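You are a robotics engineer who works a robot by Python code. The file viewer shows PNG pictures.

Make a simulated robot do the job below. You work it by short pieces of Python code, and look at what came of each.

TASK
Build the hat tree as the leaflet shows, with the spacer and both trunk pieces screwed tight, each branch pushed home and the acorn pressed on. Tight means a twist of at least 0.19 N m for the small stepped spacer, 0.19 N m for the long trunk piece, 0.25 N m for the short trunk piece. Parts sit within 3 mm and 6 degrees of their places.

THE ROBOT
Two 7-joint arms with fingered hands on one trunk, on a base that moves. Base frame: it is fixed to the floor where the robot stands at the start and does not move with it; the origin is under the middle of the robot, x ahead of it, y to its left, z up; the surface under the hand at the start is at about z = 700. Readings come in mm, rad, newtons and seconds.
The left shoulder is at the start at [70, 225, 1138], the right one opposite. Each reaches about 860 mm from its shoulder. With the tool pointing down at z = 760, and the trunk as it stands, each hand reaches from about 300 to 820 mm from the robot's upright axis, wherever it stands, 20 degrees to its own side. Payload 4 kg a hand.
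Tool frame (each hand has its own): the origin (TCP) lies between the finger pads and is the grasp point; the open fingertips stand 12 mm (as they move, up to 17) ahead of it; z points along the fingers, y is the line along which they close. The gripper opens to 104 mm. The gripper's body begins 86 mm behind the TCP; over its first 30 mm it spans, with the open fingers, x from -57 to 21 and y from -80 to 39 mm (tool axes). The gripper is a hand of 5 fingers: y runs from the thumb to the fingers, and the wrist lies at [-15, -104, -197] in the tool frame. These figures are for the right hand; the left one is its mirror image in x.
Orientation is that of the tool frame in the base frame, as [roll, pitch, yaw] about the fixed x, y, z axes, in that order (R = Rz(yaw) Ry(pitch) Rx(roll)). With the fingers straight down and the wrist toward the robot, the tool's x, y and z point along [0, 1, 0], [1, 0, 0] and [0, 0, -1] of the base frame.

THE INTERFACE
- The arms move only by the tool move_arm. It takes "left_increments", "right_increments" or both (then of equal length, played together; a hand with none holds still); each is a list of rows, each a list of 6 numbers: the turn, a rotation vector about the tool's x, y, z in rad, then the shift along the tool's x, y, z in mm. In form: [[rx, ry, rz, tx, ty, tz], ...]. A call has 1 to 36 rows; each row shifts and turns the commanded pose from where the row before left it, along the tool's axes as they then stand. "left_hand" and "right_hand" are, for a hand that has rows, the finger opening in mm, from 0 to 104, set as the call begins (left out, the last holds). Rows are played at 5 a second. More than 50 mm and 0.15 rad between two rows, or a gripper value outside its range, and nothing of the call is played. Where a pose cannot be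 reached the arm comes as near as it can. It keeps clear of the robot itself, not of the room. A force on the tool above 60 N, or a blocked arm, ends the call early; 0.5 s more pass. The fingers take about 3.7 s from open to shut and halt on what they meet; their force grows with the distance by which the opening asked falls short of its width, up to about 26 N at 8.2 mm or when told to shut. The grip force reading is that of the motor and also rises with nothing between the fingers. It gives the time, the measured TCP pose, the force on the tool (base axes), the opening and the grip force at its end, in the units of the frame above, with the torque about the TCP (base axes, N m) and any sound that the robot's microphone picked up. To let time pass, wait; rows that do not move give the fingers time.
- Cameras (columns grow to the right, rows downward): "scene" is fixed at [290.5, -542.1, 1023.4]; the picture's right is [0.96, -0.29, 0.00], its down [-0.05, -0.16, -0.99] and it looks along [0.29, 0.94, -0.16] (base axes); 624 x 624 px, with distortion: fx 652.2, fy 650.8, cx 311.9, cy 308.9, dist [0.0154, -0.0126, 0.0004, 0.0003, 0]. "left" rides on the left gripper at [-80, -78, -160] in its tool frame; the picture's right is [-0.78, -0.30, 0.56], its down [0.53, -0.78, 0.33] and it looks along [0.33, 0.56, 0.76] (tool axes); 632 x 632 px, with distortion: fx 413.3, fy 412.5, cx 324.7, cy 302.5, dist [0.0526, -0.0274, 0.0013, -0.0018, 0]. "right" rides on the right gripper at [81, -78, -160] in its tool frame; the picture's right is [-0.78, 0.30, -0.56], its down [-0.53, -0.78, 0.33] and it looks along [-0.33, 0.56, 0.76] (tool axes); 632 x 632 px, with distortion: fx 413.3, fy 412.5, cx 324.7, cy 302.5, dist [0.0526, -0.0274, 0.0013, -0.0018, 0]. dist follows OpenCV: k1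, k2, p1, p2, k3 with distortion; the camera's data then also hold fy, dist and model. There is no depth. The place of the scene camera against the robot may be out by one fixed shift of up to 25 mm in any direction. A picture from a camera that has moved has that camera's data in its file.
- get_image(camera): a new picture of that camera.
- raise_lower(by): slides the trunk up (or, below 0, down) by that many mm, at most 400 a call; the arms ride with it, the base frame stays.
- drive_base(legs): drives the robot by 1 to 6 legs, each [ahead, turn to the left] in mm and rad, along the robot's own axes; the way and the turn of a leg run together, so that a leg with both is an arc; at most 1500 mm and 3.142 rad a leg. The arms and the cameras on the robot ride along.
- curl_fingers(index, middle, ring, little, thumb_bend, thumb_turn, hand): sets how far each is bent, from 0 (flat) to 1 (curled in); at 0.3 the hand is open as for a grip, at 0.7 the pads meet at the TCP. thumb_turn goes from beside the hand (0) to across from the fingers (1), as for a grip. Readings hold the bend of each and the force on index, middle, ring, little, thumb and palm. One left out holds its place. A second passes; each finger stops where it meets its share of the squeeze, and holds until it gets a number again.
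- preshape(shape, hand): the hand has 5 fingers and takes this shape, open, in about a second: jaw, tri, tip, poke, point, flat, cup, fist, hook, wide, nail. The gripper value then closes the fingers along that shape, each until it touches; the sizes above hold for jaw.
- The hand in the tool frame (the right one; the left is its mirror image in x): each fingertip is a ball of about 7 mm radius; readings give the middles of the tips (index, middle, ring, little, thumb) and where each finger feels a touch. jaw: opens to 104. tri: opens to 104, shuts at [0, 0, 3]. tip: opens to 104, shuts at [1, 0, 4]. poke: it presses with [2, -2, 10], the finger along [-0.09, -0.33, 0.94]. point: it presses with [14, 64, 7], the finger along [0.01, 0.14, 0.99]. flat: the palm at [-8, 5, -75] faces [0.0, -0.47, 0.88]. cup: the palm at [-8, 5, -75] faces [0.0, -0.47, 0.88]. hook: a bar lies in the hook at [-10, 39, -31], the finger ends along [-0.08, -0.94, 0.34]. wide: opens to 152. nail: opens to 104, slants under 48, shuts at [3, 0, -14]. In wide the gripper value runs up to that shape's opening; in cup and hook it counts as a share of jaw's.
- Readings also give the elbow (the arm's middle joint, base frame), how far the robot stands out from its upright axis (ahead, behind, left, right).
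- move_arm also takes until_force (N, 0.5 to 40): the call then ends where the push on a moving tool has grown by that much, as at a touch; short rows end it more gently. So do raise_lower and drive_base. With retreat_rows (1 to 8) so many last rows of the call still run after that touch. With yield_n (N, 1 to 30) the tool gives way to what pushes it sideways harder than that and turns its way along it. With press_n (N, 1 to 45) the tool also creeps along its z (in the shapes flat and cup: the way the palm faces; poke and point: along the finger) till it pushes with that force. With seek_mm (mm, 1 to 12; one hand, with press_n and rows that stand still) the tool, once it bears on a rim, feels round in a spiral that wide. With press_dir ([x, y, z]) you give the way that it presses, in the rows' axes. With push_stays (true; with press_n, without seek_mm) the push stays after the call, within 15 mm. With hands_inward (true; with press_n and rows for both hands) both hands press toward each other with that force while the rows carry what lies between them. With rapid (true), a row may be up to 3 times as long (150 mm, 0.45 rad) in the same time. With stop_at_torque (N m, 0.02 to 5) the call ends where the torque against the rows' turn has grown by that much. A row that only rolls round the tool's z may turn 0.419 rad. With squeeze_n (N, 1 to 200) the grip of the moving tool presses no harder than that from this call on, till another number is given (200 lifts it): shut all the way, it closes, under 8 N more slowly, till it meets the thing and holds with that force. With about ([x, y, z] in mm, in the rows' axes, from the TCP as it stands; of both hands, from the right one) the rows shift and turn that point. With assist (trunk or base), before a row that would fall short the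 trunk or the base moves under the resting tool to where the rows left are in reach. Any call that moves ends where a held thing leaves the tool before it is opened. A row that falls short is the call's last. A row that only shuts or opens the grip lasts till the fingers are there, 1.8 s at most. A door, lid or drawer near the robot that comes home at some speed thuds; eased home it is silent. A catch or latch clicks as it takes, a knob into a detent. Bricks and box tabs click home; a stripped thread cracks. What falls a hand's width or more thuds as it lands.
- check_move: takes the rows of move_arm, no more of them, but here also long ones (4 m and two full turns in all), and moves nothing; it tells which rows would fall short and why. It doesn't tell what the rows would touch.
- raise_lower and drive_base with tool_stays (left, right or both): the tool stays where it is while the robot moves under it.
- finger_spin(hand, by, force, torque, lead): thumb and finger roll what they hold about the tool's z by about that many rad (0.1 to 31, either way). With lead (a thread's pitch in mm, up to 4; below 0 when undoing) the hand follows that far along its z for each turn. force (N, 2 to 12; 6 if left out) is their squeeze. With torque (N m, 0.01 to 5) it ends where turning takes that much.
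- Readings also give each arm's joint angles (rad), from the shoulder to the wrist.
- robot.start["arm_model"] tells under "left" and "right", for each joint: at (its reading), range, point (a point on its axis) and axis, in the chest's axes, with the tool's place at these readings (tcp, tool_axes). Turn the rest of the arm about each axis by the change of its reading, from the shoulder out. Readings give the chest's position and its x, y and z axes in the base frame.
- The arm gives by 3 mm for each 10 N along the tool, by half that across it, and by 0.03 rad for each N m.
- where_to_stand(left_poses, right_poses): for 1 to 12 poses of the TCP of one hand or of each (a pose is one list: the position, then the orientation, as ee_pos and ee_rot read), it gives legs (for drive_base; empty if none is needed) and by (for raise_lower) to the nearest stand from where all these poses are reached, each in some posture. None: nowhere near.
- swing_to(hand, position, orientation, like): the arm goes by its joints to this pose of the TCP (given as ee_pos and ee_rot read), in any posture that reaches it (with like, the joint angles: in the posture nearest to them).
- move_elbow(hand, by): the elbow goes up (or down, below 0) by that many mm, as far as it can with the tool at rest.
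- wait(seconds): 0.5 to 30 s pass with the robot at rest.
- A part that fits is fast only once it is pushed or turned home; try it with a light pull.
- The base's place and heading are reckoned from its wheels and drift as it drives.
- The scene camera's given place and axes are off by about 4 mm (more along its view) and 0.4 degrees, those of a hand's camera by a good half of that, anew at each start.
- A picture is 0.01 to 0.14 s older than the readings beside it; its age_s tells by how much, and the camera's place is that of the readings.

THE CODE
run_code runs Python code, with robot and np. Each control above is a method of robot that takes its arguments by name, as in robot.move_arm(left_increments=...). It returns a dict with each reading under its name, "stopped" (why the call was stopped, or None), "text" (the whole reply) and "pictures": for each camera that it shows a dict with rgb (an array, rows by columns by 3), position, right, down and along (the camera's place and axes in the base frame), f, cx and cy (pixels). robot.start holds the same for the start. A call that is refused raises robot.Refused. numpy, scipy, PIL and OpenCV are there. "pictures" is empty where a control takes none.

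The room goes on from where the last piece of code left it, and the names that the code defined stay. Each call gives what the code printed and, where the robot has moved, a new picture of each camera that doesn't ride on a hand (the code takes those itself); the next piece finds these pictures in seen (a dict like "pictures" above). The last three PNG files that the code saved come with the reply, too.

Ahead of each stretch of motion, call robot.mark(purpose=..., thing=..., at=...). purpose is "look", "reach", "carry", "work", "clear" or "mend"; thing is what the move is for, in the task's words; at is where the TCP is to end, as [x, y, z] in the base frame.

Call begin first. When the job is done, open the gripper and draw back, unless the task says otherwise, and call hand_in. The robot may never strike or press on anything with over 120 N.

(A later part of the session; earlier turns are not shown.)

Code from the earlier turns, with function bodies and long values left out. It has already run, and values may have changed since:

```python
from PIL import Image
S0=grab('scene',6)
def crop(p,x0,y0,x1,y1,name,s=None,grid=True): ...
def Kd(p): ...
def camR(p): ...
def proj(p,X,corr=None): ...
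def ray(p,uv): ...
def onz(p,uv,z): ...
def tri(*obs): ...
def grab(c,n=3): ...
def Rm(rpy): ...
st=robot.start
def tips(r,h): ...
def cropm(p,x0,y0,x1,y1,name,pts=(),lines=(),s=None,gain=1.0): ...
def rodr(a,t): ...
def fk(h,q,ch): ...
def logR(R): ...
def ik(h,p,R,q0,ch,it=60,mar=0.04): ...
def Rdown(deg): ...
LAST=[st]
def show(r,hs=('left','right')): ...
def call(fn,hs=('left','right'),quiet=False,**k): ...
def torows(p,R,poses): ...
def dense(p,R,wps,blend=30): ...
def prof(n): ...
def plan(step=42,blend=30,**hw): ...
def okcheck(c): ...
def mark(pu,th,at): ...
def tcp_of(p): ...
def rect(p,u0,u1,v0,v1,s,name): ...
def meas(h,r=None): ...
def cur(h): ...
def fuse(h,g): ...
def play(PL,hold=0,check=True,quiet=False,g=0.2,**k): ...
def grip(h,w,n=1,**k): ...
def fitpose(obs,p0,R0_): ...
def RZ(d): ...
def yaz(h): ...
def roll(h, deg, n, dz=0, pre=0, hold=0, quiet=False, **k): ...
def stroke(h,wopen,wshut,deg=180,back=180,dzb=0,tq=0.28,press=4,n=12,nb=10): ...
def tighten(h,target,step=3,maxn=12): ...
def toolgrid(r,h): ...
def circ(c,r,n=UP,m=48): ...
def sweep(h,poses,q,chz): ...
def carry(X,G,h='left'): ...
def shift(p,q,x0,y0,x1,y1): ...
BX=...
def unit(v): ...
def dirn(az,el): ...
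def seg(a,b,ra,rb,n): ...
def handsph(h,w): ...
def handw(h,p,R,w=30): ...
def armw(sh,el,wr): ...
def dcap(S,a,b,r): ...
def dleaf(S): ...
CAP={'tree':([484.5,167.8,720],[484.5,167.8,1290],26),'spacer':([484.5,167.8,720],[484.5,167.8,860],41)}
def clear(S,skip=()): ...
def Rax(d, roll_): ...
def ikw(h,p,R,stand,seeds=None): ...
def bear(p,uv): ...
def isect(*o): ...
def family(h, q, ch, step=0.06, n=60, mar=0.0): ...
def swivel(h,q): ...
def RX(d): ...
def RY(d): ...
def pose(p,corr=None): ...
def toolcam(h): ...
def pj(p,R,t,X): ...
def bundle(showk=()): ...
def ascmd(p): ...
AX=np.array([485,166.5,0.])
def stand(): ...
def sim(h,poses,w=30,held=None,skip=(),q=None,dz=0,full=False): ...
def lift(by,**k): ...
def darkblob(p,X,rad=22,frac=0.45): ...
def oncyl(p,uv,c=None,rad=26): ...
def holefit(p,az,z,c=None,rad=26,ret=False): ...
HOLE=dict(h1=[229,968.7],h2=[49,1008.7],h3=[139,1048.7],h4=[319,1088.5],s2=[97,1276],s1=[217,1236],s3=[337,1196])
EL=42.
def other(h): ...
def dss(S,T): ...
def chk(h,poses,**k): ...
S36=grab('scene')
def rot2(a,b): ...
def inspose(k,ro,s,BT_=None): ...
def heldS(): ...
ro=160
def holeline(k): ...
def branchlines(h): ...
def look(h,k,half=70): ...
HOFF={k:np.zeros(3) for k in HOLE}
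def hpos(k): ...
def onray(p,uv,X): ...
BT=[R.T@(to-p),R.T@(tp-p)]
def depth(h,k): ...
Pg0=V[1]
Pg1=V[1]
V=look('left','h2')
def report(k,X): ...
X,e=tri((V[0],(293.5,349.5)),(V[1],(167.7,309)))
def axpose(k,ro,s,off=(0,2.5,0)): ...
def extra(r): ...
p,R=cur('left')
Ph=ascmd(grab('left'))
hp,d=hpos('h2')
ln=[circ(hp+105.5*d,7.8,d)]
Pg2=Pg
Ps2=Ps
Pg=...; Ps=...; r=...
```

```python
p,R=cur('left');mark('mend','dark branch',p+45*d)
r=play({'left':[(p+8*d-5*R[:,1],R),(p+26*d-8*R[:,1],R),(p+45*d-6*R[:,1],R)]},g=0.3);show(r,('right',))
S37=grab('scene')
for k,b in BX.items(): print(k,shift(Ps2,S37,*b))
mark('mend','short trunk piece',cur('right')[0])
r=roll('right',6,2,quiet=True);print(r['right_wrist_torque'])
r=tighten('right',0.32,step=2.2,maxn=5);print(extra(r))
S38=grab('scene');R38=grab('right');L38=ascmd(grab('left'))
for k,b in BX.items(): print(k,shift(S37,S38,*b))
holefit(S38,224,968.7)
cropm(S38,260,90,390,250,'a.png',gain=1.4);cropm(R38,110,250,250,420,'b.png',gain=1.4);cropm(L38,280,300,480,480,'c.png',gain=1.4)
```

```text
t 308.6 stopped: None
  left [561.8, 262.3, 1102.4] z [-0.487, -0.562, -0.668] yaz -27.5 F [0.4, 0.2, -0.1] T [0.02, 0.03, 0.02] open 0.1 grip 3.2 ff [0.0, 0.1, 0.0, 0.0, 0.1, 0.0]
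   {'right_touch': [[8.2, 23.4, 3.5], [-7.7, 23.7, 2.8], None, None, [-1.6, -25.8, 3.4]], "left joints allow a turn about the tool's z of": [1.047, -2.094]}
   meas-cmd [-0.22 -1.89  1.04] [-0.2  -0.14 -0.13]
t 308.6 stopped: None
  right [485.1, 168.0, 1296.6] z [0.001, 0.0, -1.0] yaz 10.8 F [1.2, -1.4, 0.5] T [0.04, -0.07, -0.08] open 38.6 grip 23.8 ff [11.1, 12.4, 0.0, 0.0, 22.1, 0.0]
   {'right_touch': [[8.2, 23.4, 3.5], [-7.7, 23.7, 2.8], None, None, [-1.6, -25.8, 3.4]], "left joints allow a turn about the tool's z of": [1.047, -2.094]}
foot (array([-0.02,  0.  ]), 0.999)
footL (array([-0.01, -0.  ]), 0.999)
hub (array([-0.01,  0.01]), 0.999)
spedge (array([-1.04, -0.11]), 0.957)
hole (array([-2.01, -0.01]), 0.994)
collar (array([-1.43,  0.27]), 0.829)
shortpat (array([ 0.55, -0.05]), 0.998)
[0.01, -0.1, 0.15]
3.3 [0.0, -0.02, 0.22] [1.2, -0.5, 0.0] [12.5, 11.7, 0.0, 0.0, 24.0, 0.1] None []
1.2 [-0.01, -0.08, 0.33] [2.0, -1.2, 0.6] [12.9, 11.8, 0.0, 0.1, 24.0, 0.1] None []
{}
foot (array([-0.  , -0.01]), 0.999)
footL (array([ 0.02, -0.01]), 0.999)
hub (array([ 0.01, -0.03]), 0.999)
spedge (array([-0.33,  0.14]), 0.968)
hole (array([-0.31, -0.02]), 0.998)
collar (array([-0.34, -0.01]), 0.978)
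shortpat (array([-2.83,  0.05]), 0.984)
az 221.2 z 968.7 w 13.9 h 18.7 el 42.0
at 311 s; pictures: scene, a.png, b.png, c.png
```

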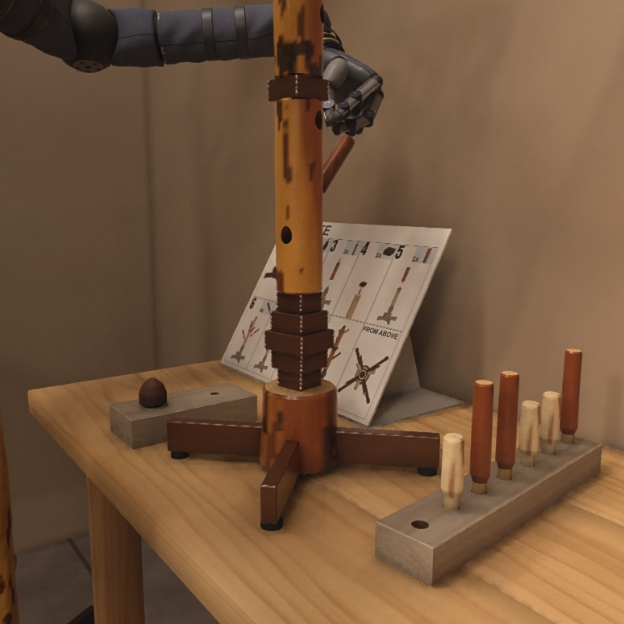

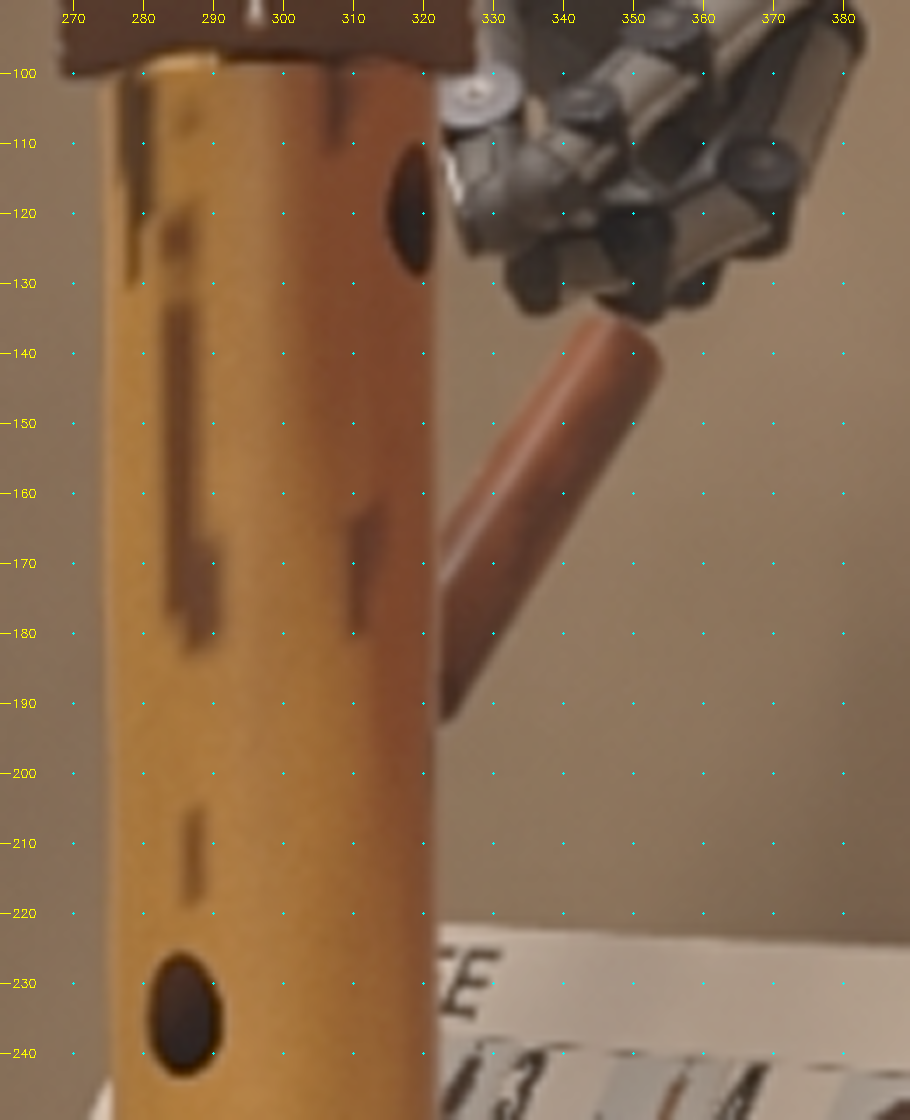

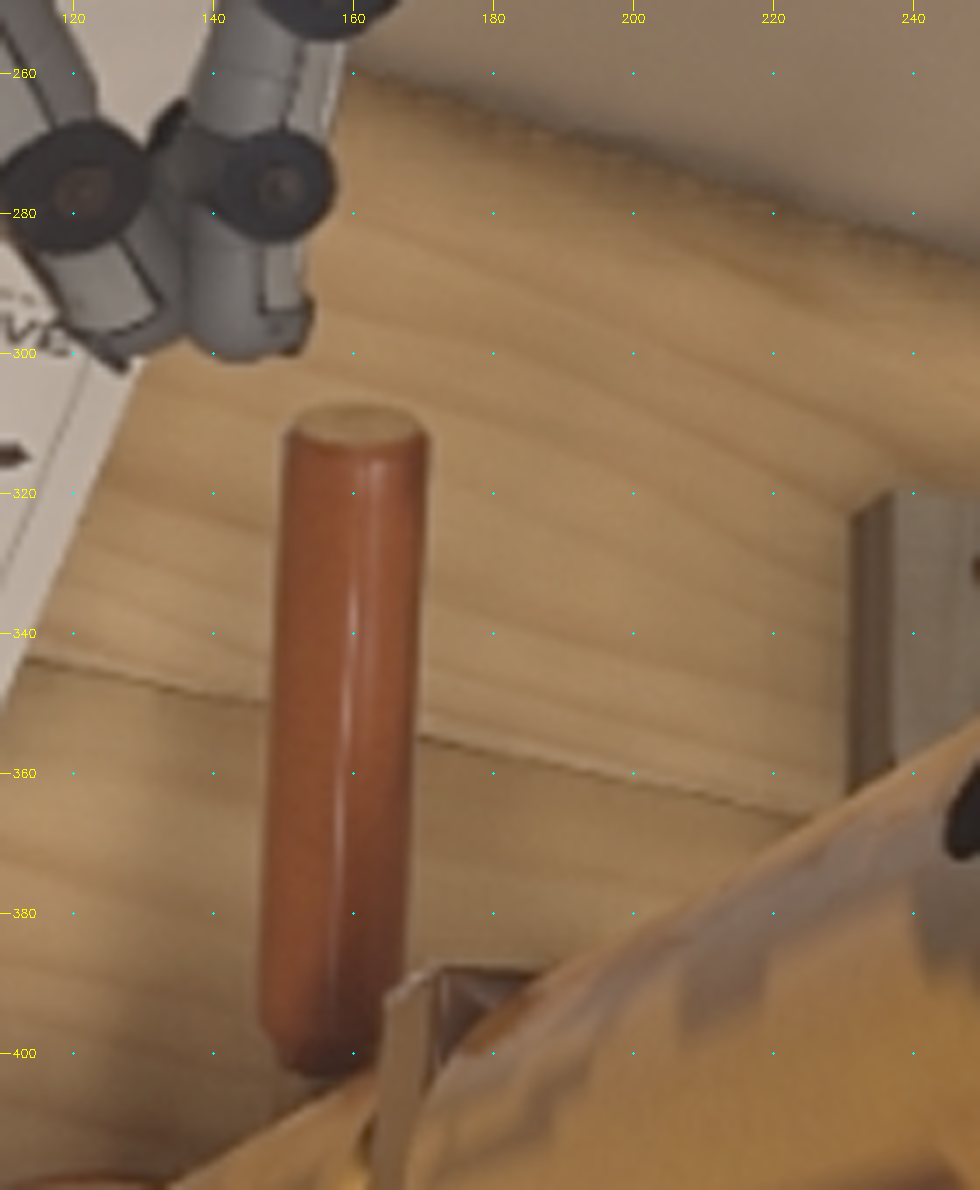

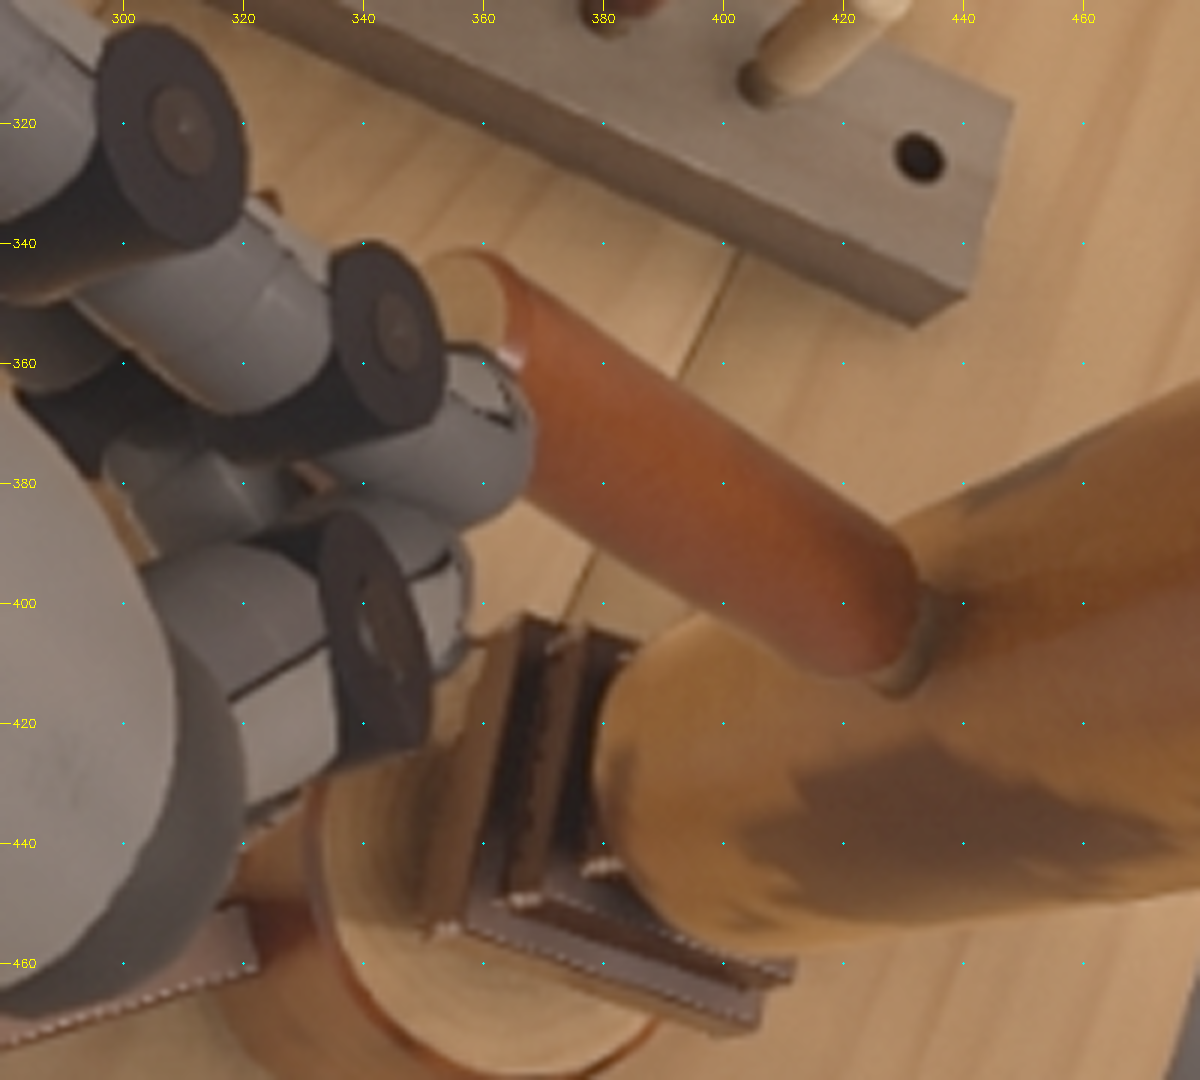

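```python
S39=grab('scene');L39=grab('left');R39=grab('right')
for p_,n in ((S39,'a.png'),(L39,'b.png'),(R39,'c.png')):
    Image.fromarray(p_['rgb']).resize((1100,1100),Image.BICUBIC).save(n)
```

```text
at 311 s; pictures: a.png, b.png, c.png
```

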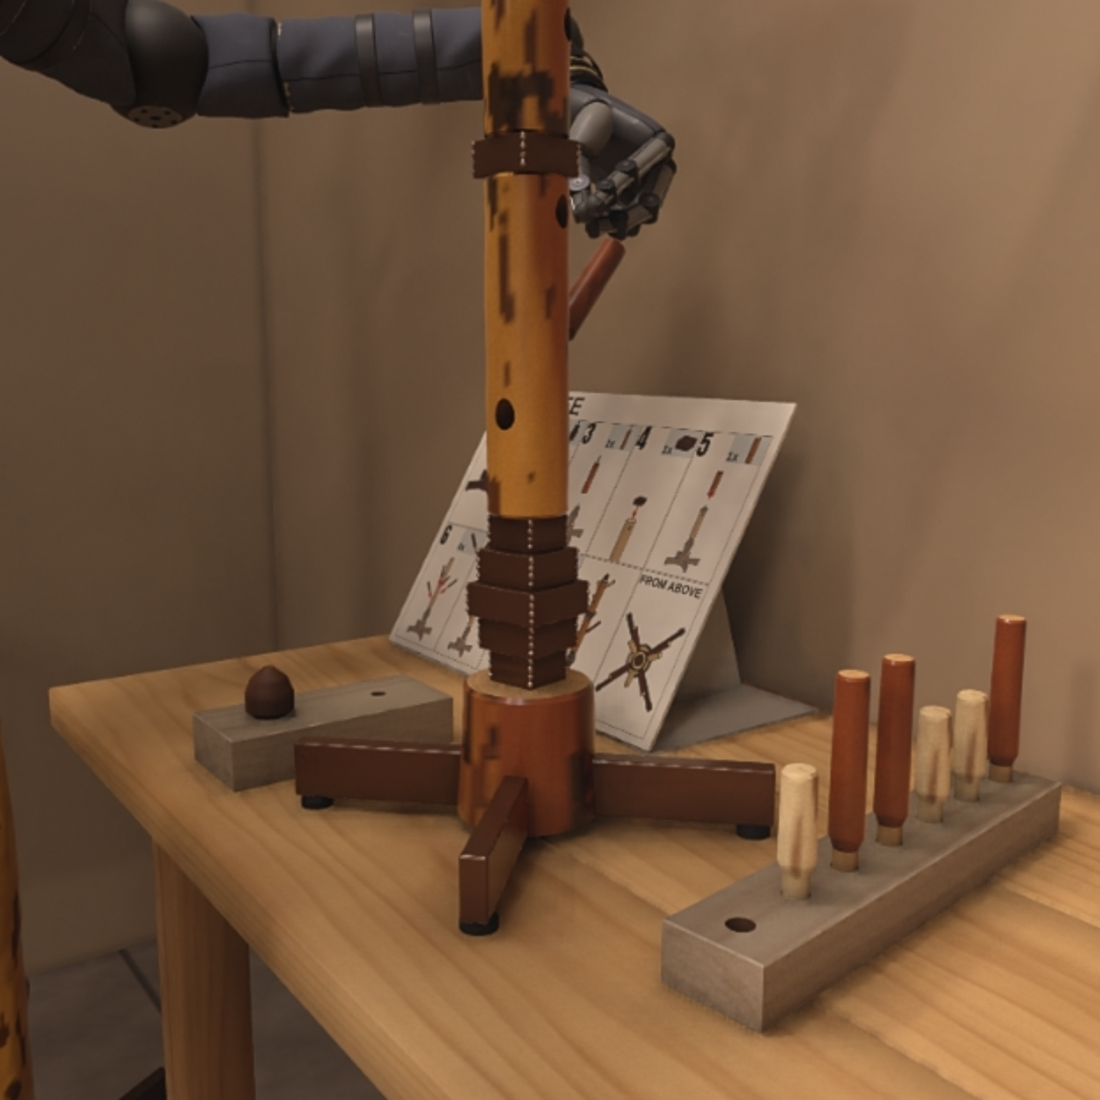

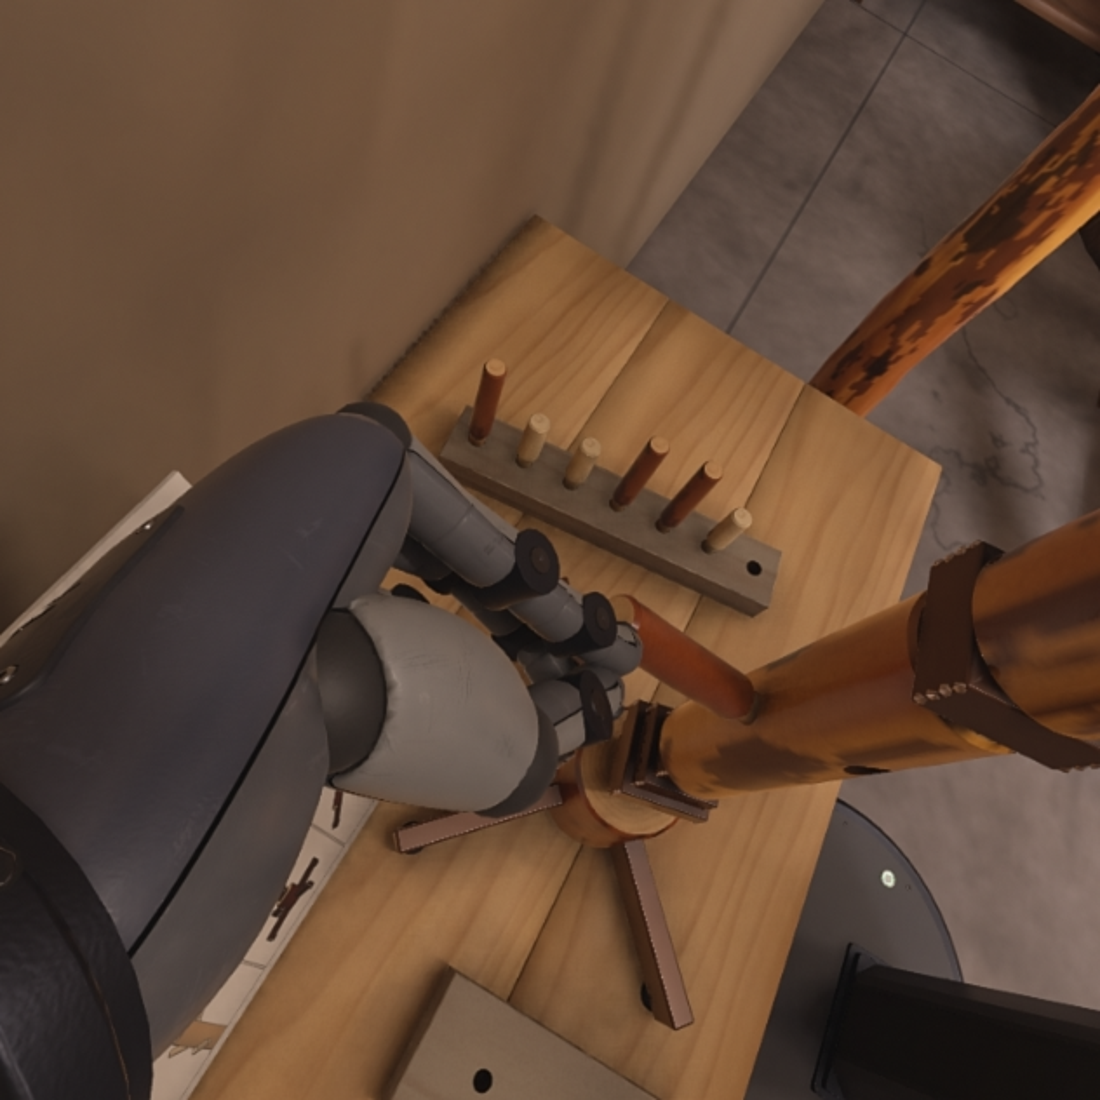

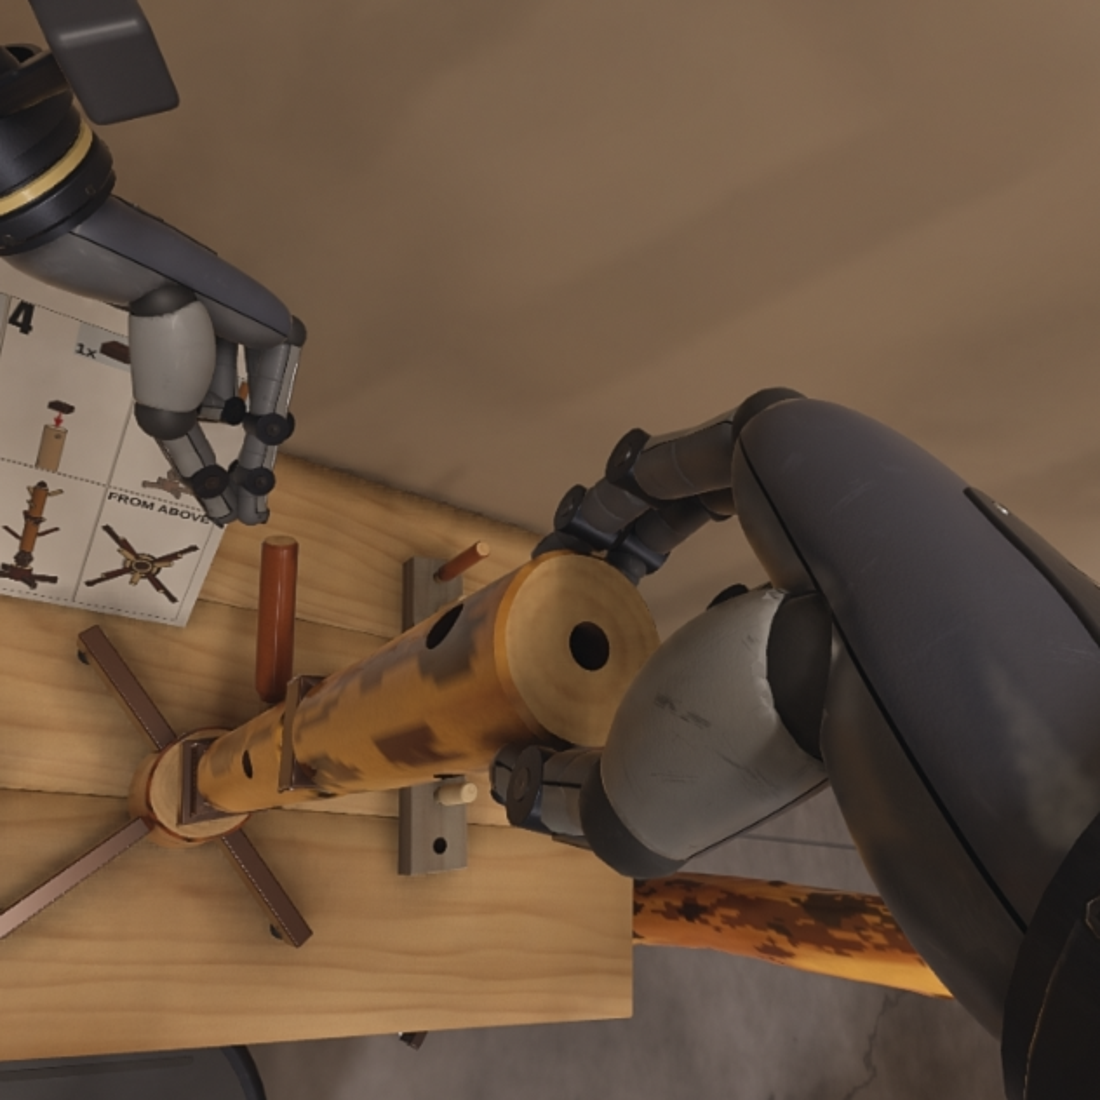

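```python
HOLE.update(h1=[221.2,968.7],h2=[41.2,1008.7],h3=[131.2,1048.7],h4=[311.2,1088.5],s2=[92,1276],s1=[212,1236],s3=[332,1196])
for k in HOFF: HOFF[k]=np.zeros(3)
CAP.pop('b0',None)
print({k:v for k,v in CAP.items() if k in('tree','collar','b1','rsb','rsb2','rs')})
ims=[]
for P_,k in ((S39,'h1'),(S39,'h4'),(R39,'h3'),(L39,'h3'),(R39,'s2')):
    print(P_['name'],k,end=' ');ims.append(holefit(P_,*HOLE[k])[2])
Image.fromarray(np.hstack(ims)).save('c.png')
X,e=tri((S39,(349,139.5)),(R39,(160.5,310.3)));print(X,e);report('h2',X)
hp,d=hpos('h2');E=hp+105.7*d;print(E)
for P_,n in ((S39,'a.png'),(R39,'b.png')):
    u=proj(P_,hp+60*d);cropm(P_,u[0]-70,u[1]-70,u[0]+70,u[1]+70,n,[X],[circ(E,7.8,d),holeline('h2')],gain=1.4)
```

```text
{'tree': (array([485. , 166.5, 720. ]), array([ 485. ,  166.5, 1295. ]), 26), 'rs': (array([ 594., -441.,    0.]), array([ 594., -441., 1700.]), 45), 'rsb': (array([ 594., -441., 1090.]), [476, -420, 1215], 28), 'rsb2': (array([ 594., -441., 1460.]), [490, -450, 1560], 30), 'b1': (array([567.14, -40.73, 730.  ]), array([567.14, -40.73, 795.91]), 10), 'collar': (array([ 485. ,  166.5, 1118. ]), array([ 485. ,  166.5, 1124. ]), 32)}
scene h1 az 221.2 z 968.7 w 13.9 h 18.7 el 42.0
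scene h4 az 309.4 z 1088.3 w 12.7 h 18.6 el 46.7
right h3 az 131.0 z 1045.6 w 14.0 h 17.2 el 35.7
left h3 az 121.2 z 1053.2 w 8.7 h 17.4 el 60.2
right s2 az 91.2 z 1274.2 w 12.8 h 18.9 el 47.5
[ 566.8  235.7 1077.2] [[-0.9, 0.4], [0.6, -0.5]]
h2 len 106.2 el 40.2 az 39.9 radial 107.1
[ 563.67  235.37 1079.43]
at 311 s; pictures: c.png, a.png, b.png
```

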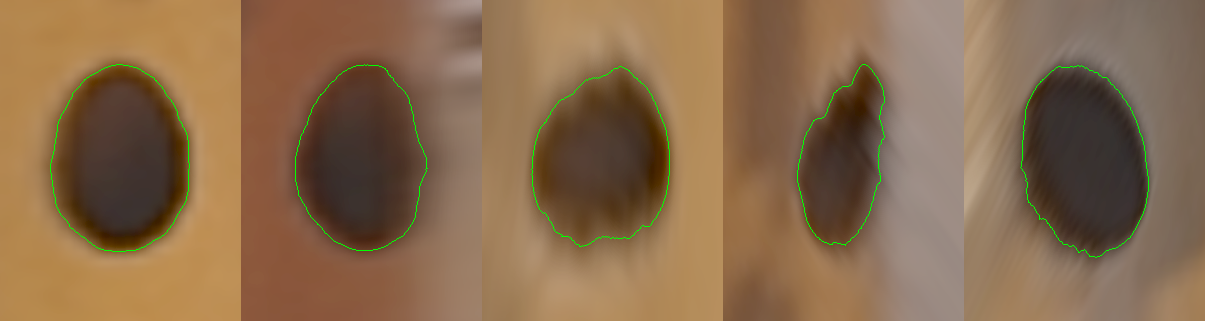

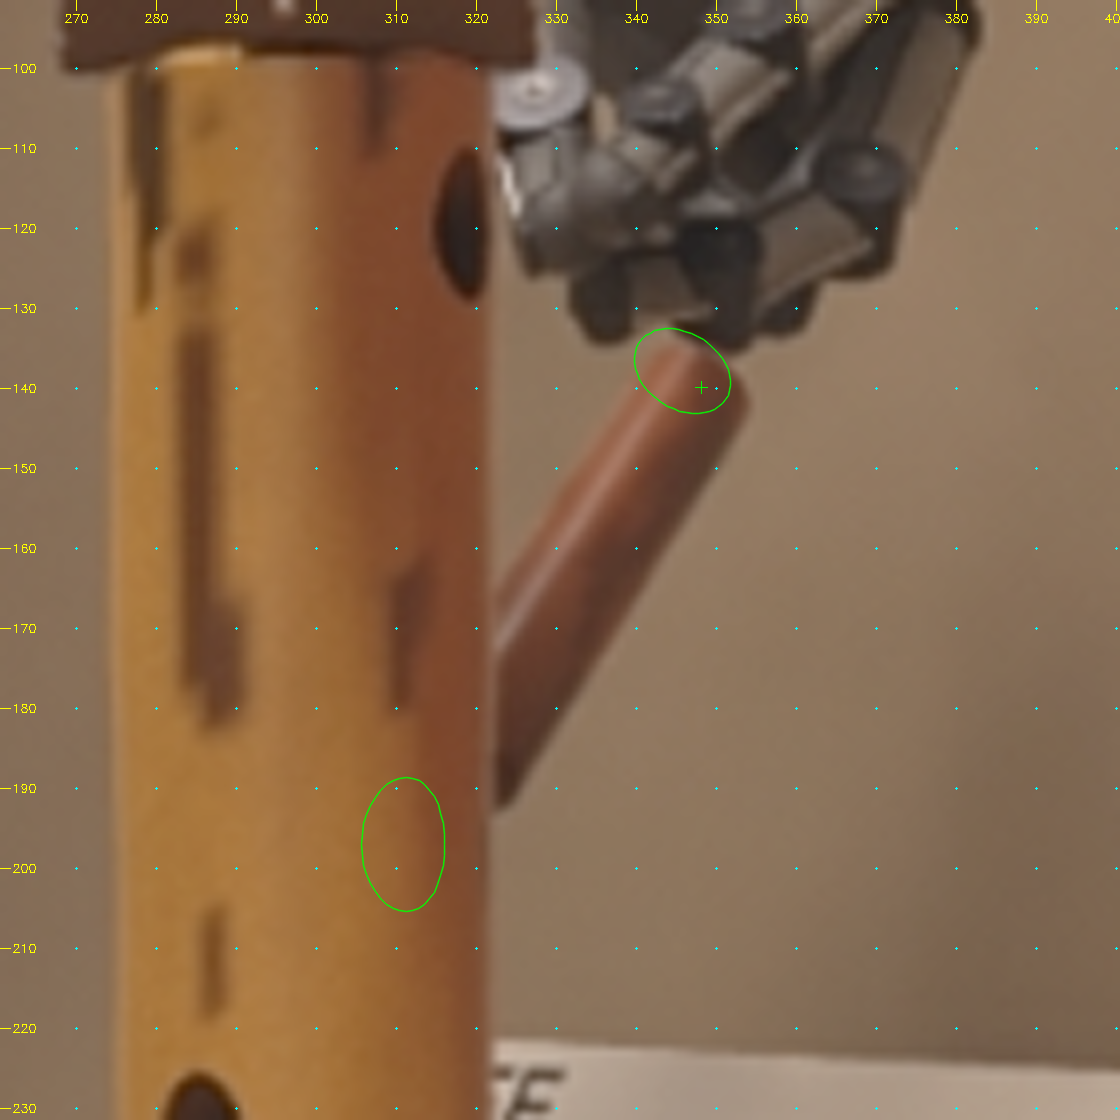

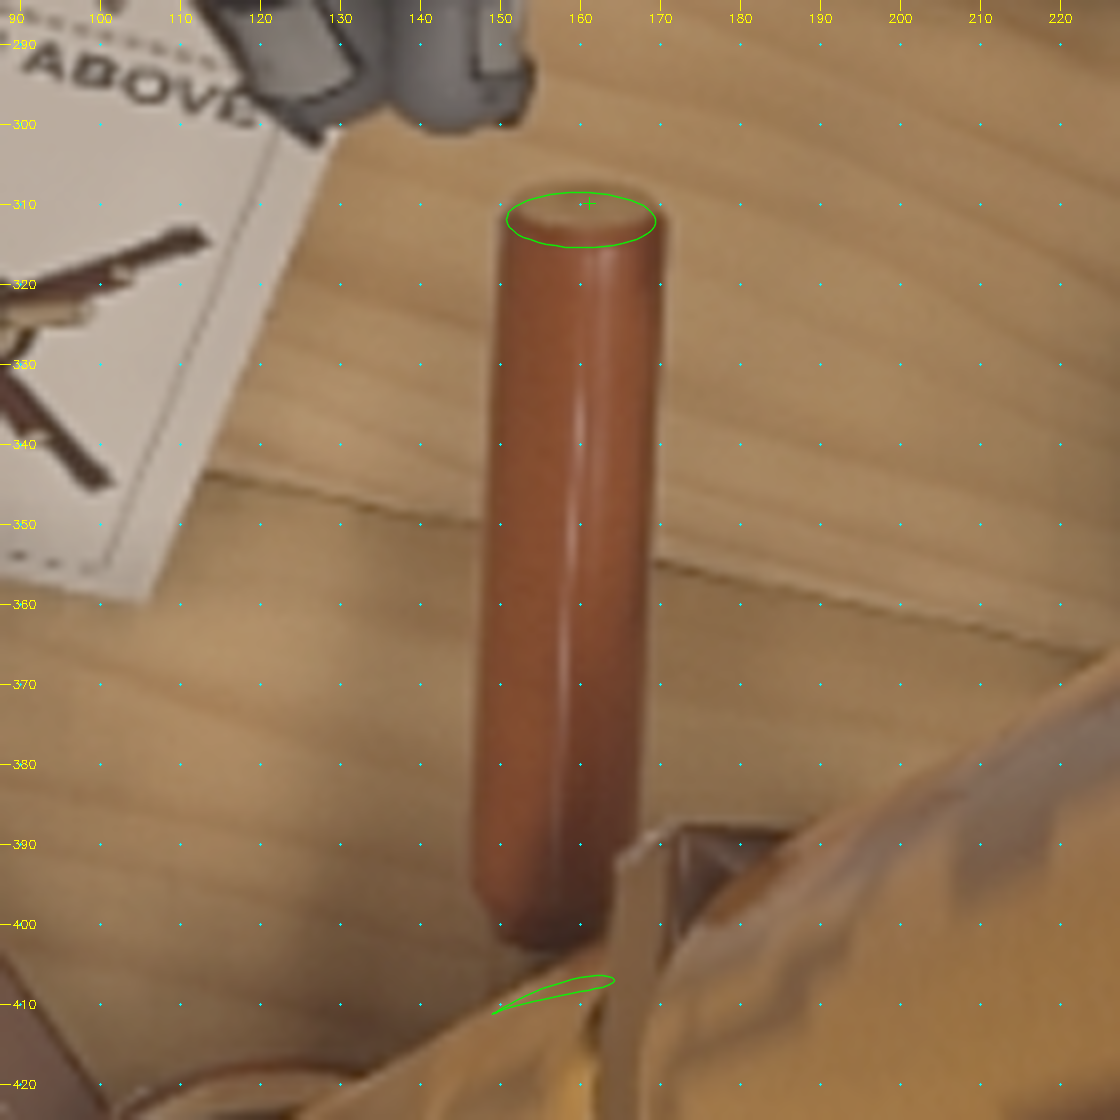

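```python
E=X.copy();db=unit(E-hp)
PK={'left':(np.array([-2,-2,10.]),unit(np.array([0.09,-0.33,0.94]))),'right':(np.array([2,-2,10.]),unit(np.array([-0.09,-0.33,0.94])))}
def pokepose(h,E,dd,R0,s,fr=1.0):
    t,f=PK[h];f=unit(fr*f+(1-fr)*np.array([0,0,1.]));R=rot2(R0@f,-dd)@R0
    return E+s*dd-R@t,R
p,R=cur('left');print(R.T@(E-p))
P1=pokepose('left',E,dirn(40.5,41),R,8)
PL=plan(step=12,left=[P1]);o=chk('left',PL['left'],w=10,full=True)
```

```text
[-1.63 22.78 29.68]
[ 562.76  262.71 1100.88] e0 m0.71 (79, 'collar') (162, 'wall') (999, '') [ 264.  491. 1230.] [ 1.35  0.57 -1.29  1.19  2.09 -1.3   0.08]
[ 564.37  260.89 1099.29] e0 m0.74 (80, 'collar') (165, 'wall') (999, '') [ 261.  493. 1227.] [ 1.34  0.58 -1.29  1.21  2.09 -1.27  0.09]
[ 566.38  258.62 1097.31] e0 m0.78 (79, 'collar') (170, 'wall') (999, '') [ 257.  496. 1224.] [ 1.32  0.59 -1.28  1.24  2.08 -1.23  0.1 ]
[ 568.39  256.34 1095.32] e0 m0.78 (79, 'collar') (175, 'wall') (999, '') [ 253.  498. 1220.] [ 1.31  0.6  -1.28  1.27  2.08 -1.19  0.11]
[ 570.41  254.07 1093.34] e0 m0.79 (79, 'collar') (179, 'wall') (999, '') [ 249.  500. 1217.] [ 1.29  0.62 -1.27  1.29  2.07 -1.15  0.12]
[ 572.42  251.79 1091.35] e0 m0.79 (78, 'collar') (184, 'wall') (999, '') [ 245.  502. 1213.] [ 1.28  0.63 -1.27  1.31  2.07 -1.1   0.13]
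[ 574.44  249.51 1089.37] e0 m0.80 (78, 'collar') (189, 'wall') (999, '') [ 241.  504. 1210.] [ 1.26  0.64 -1.26  1.34  2.06 -1.06  0.14]
[ 575.84  247.92 1087.98] e0 m0.81 (78, 'collar') (193, 'wall') (999, '') [ 238.  506. 1208.] [ 1.25  0.65 -1.26  1.35  2.06 -1.03  0.15]
[ 576.45  247.24 1087.39] e0 m0.81 (78, 'collar') (194, 'wall') (999, '') [ 237.  506. 1207.] [ 1.25  0.65 -1.26  1.36  2.05 -1.02  0.15]
left 9 rows: err 0.0 margin 0.71 hand (78, 'collar') arm (162, 'wall') held (999, '') elbow [ 237.  506. 1207.] sw 76 [ 1.25  0.65 -1.26  1.36  2.05 -1.02  0.15]
  other arm 129
   every row is in reach
at 311 s; pictures: scene
```

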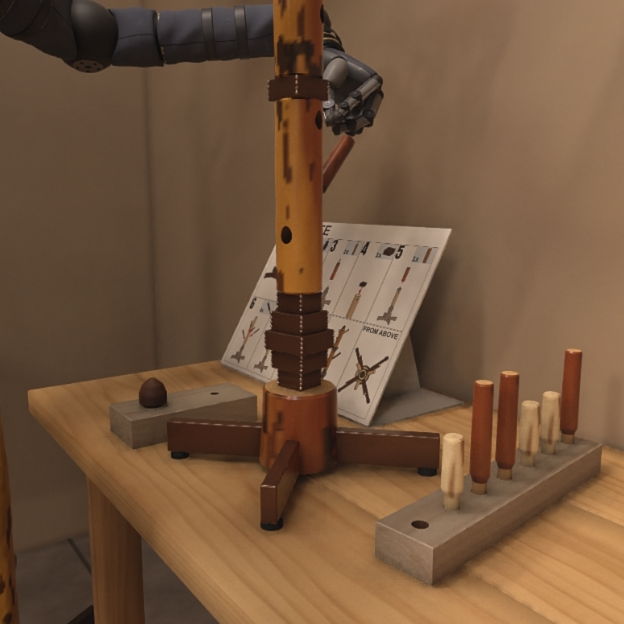

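```python
mark('reach','dark branch',P1[0])
r=call('preshape',hs=('left',),shape='poke',hand='left')
print(r['left_fingertips'],r['left_bend'])
r=play(plan(step=20,left=[P1]))
T=tips(r,'left');print(T, T[0]-E,(T[0]-E)@db)
S40=grab('scene');R40=grab('right');L40=ascmd(grab('left'))
for P_,n in ((S40,'a.png'),(R40,'b.png'),(L40,'c.png')):
    u=proj(P_,E+5*d);hf=50 if n!='c.png' else 70;cropm(P_,u[0]-hf,u[1]-hf,u[0]+hf,u[1]+hf,n,[E,T[0]],[circ(E,7,db),[E,E+30*db]],gain=1.4)
```

```text
t 312.5 stopped: None
  left [561.7, 264.4, 1102.7] z [-0.487, -0.563, -0.668] yaz -27.4 F [-0.2, 0.3, 0.9] T [0.0, 0.01, 0.0] open 0.1 grip 0.1 ff [0.0, 0.0, 0.1, 0.1, 0.0, 0.0]
   {'right_touch': [[8.6, 24.0, 3.7], [-7.7, 24.7, 3.1], None, None, [0.2, -25.1, 3.7]]}
[[-1.8, 5.5, 4.4], [9.8, -3.3, -44.6], [25.1, -5.9, -50.7], [38.7, -9.2, -55.5], [-9.9, 0.6, -39.4]] [0.67, 0.92, 0.92, 0.91, 1.0, 0.96]
t 314.0 stopped: None
  left [576.9, 248.3, 1087.5] z [-0.285, -0.691, -0.665] yaz -17.4 F [0.3, -0.4, -0.6] T [-0.02, 0.01, 0.04] open 0.1 grip 0.1 ff [0.1, 0.0, 0.0, 0.0, 0.0, 0.0]
   {'right_touch': [[8.1, 24.1, 4.2], [-7.4, 23.9, 2.7], None, None, [-0.3, -26.4, 3.0]], "left joints allow a turn about the tool's z of": [1.222, -2.269]}
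   meas-cmd [0.45 1.06 0.11] [ 0.07 -0.23  0.2 ]
[[ 577.09  245.09 1086.84]
 [ 588.54  287.61 1112.52]
 [ 589.71  305.01 1106.74]
 [ 591.16  318.77 1102.5 ]
 [ 584.76  273.48 1119.8 ]] [10.29  9.39  9.64] 16.85572841812267
at 314 s; pictures: scene, a.png, b.png, c.png
```

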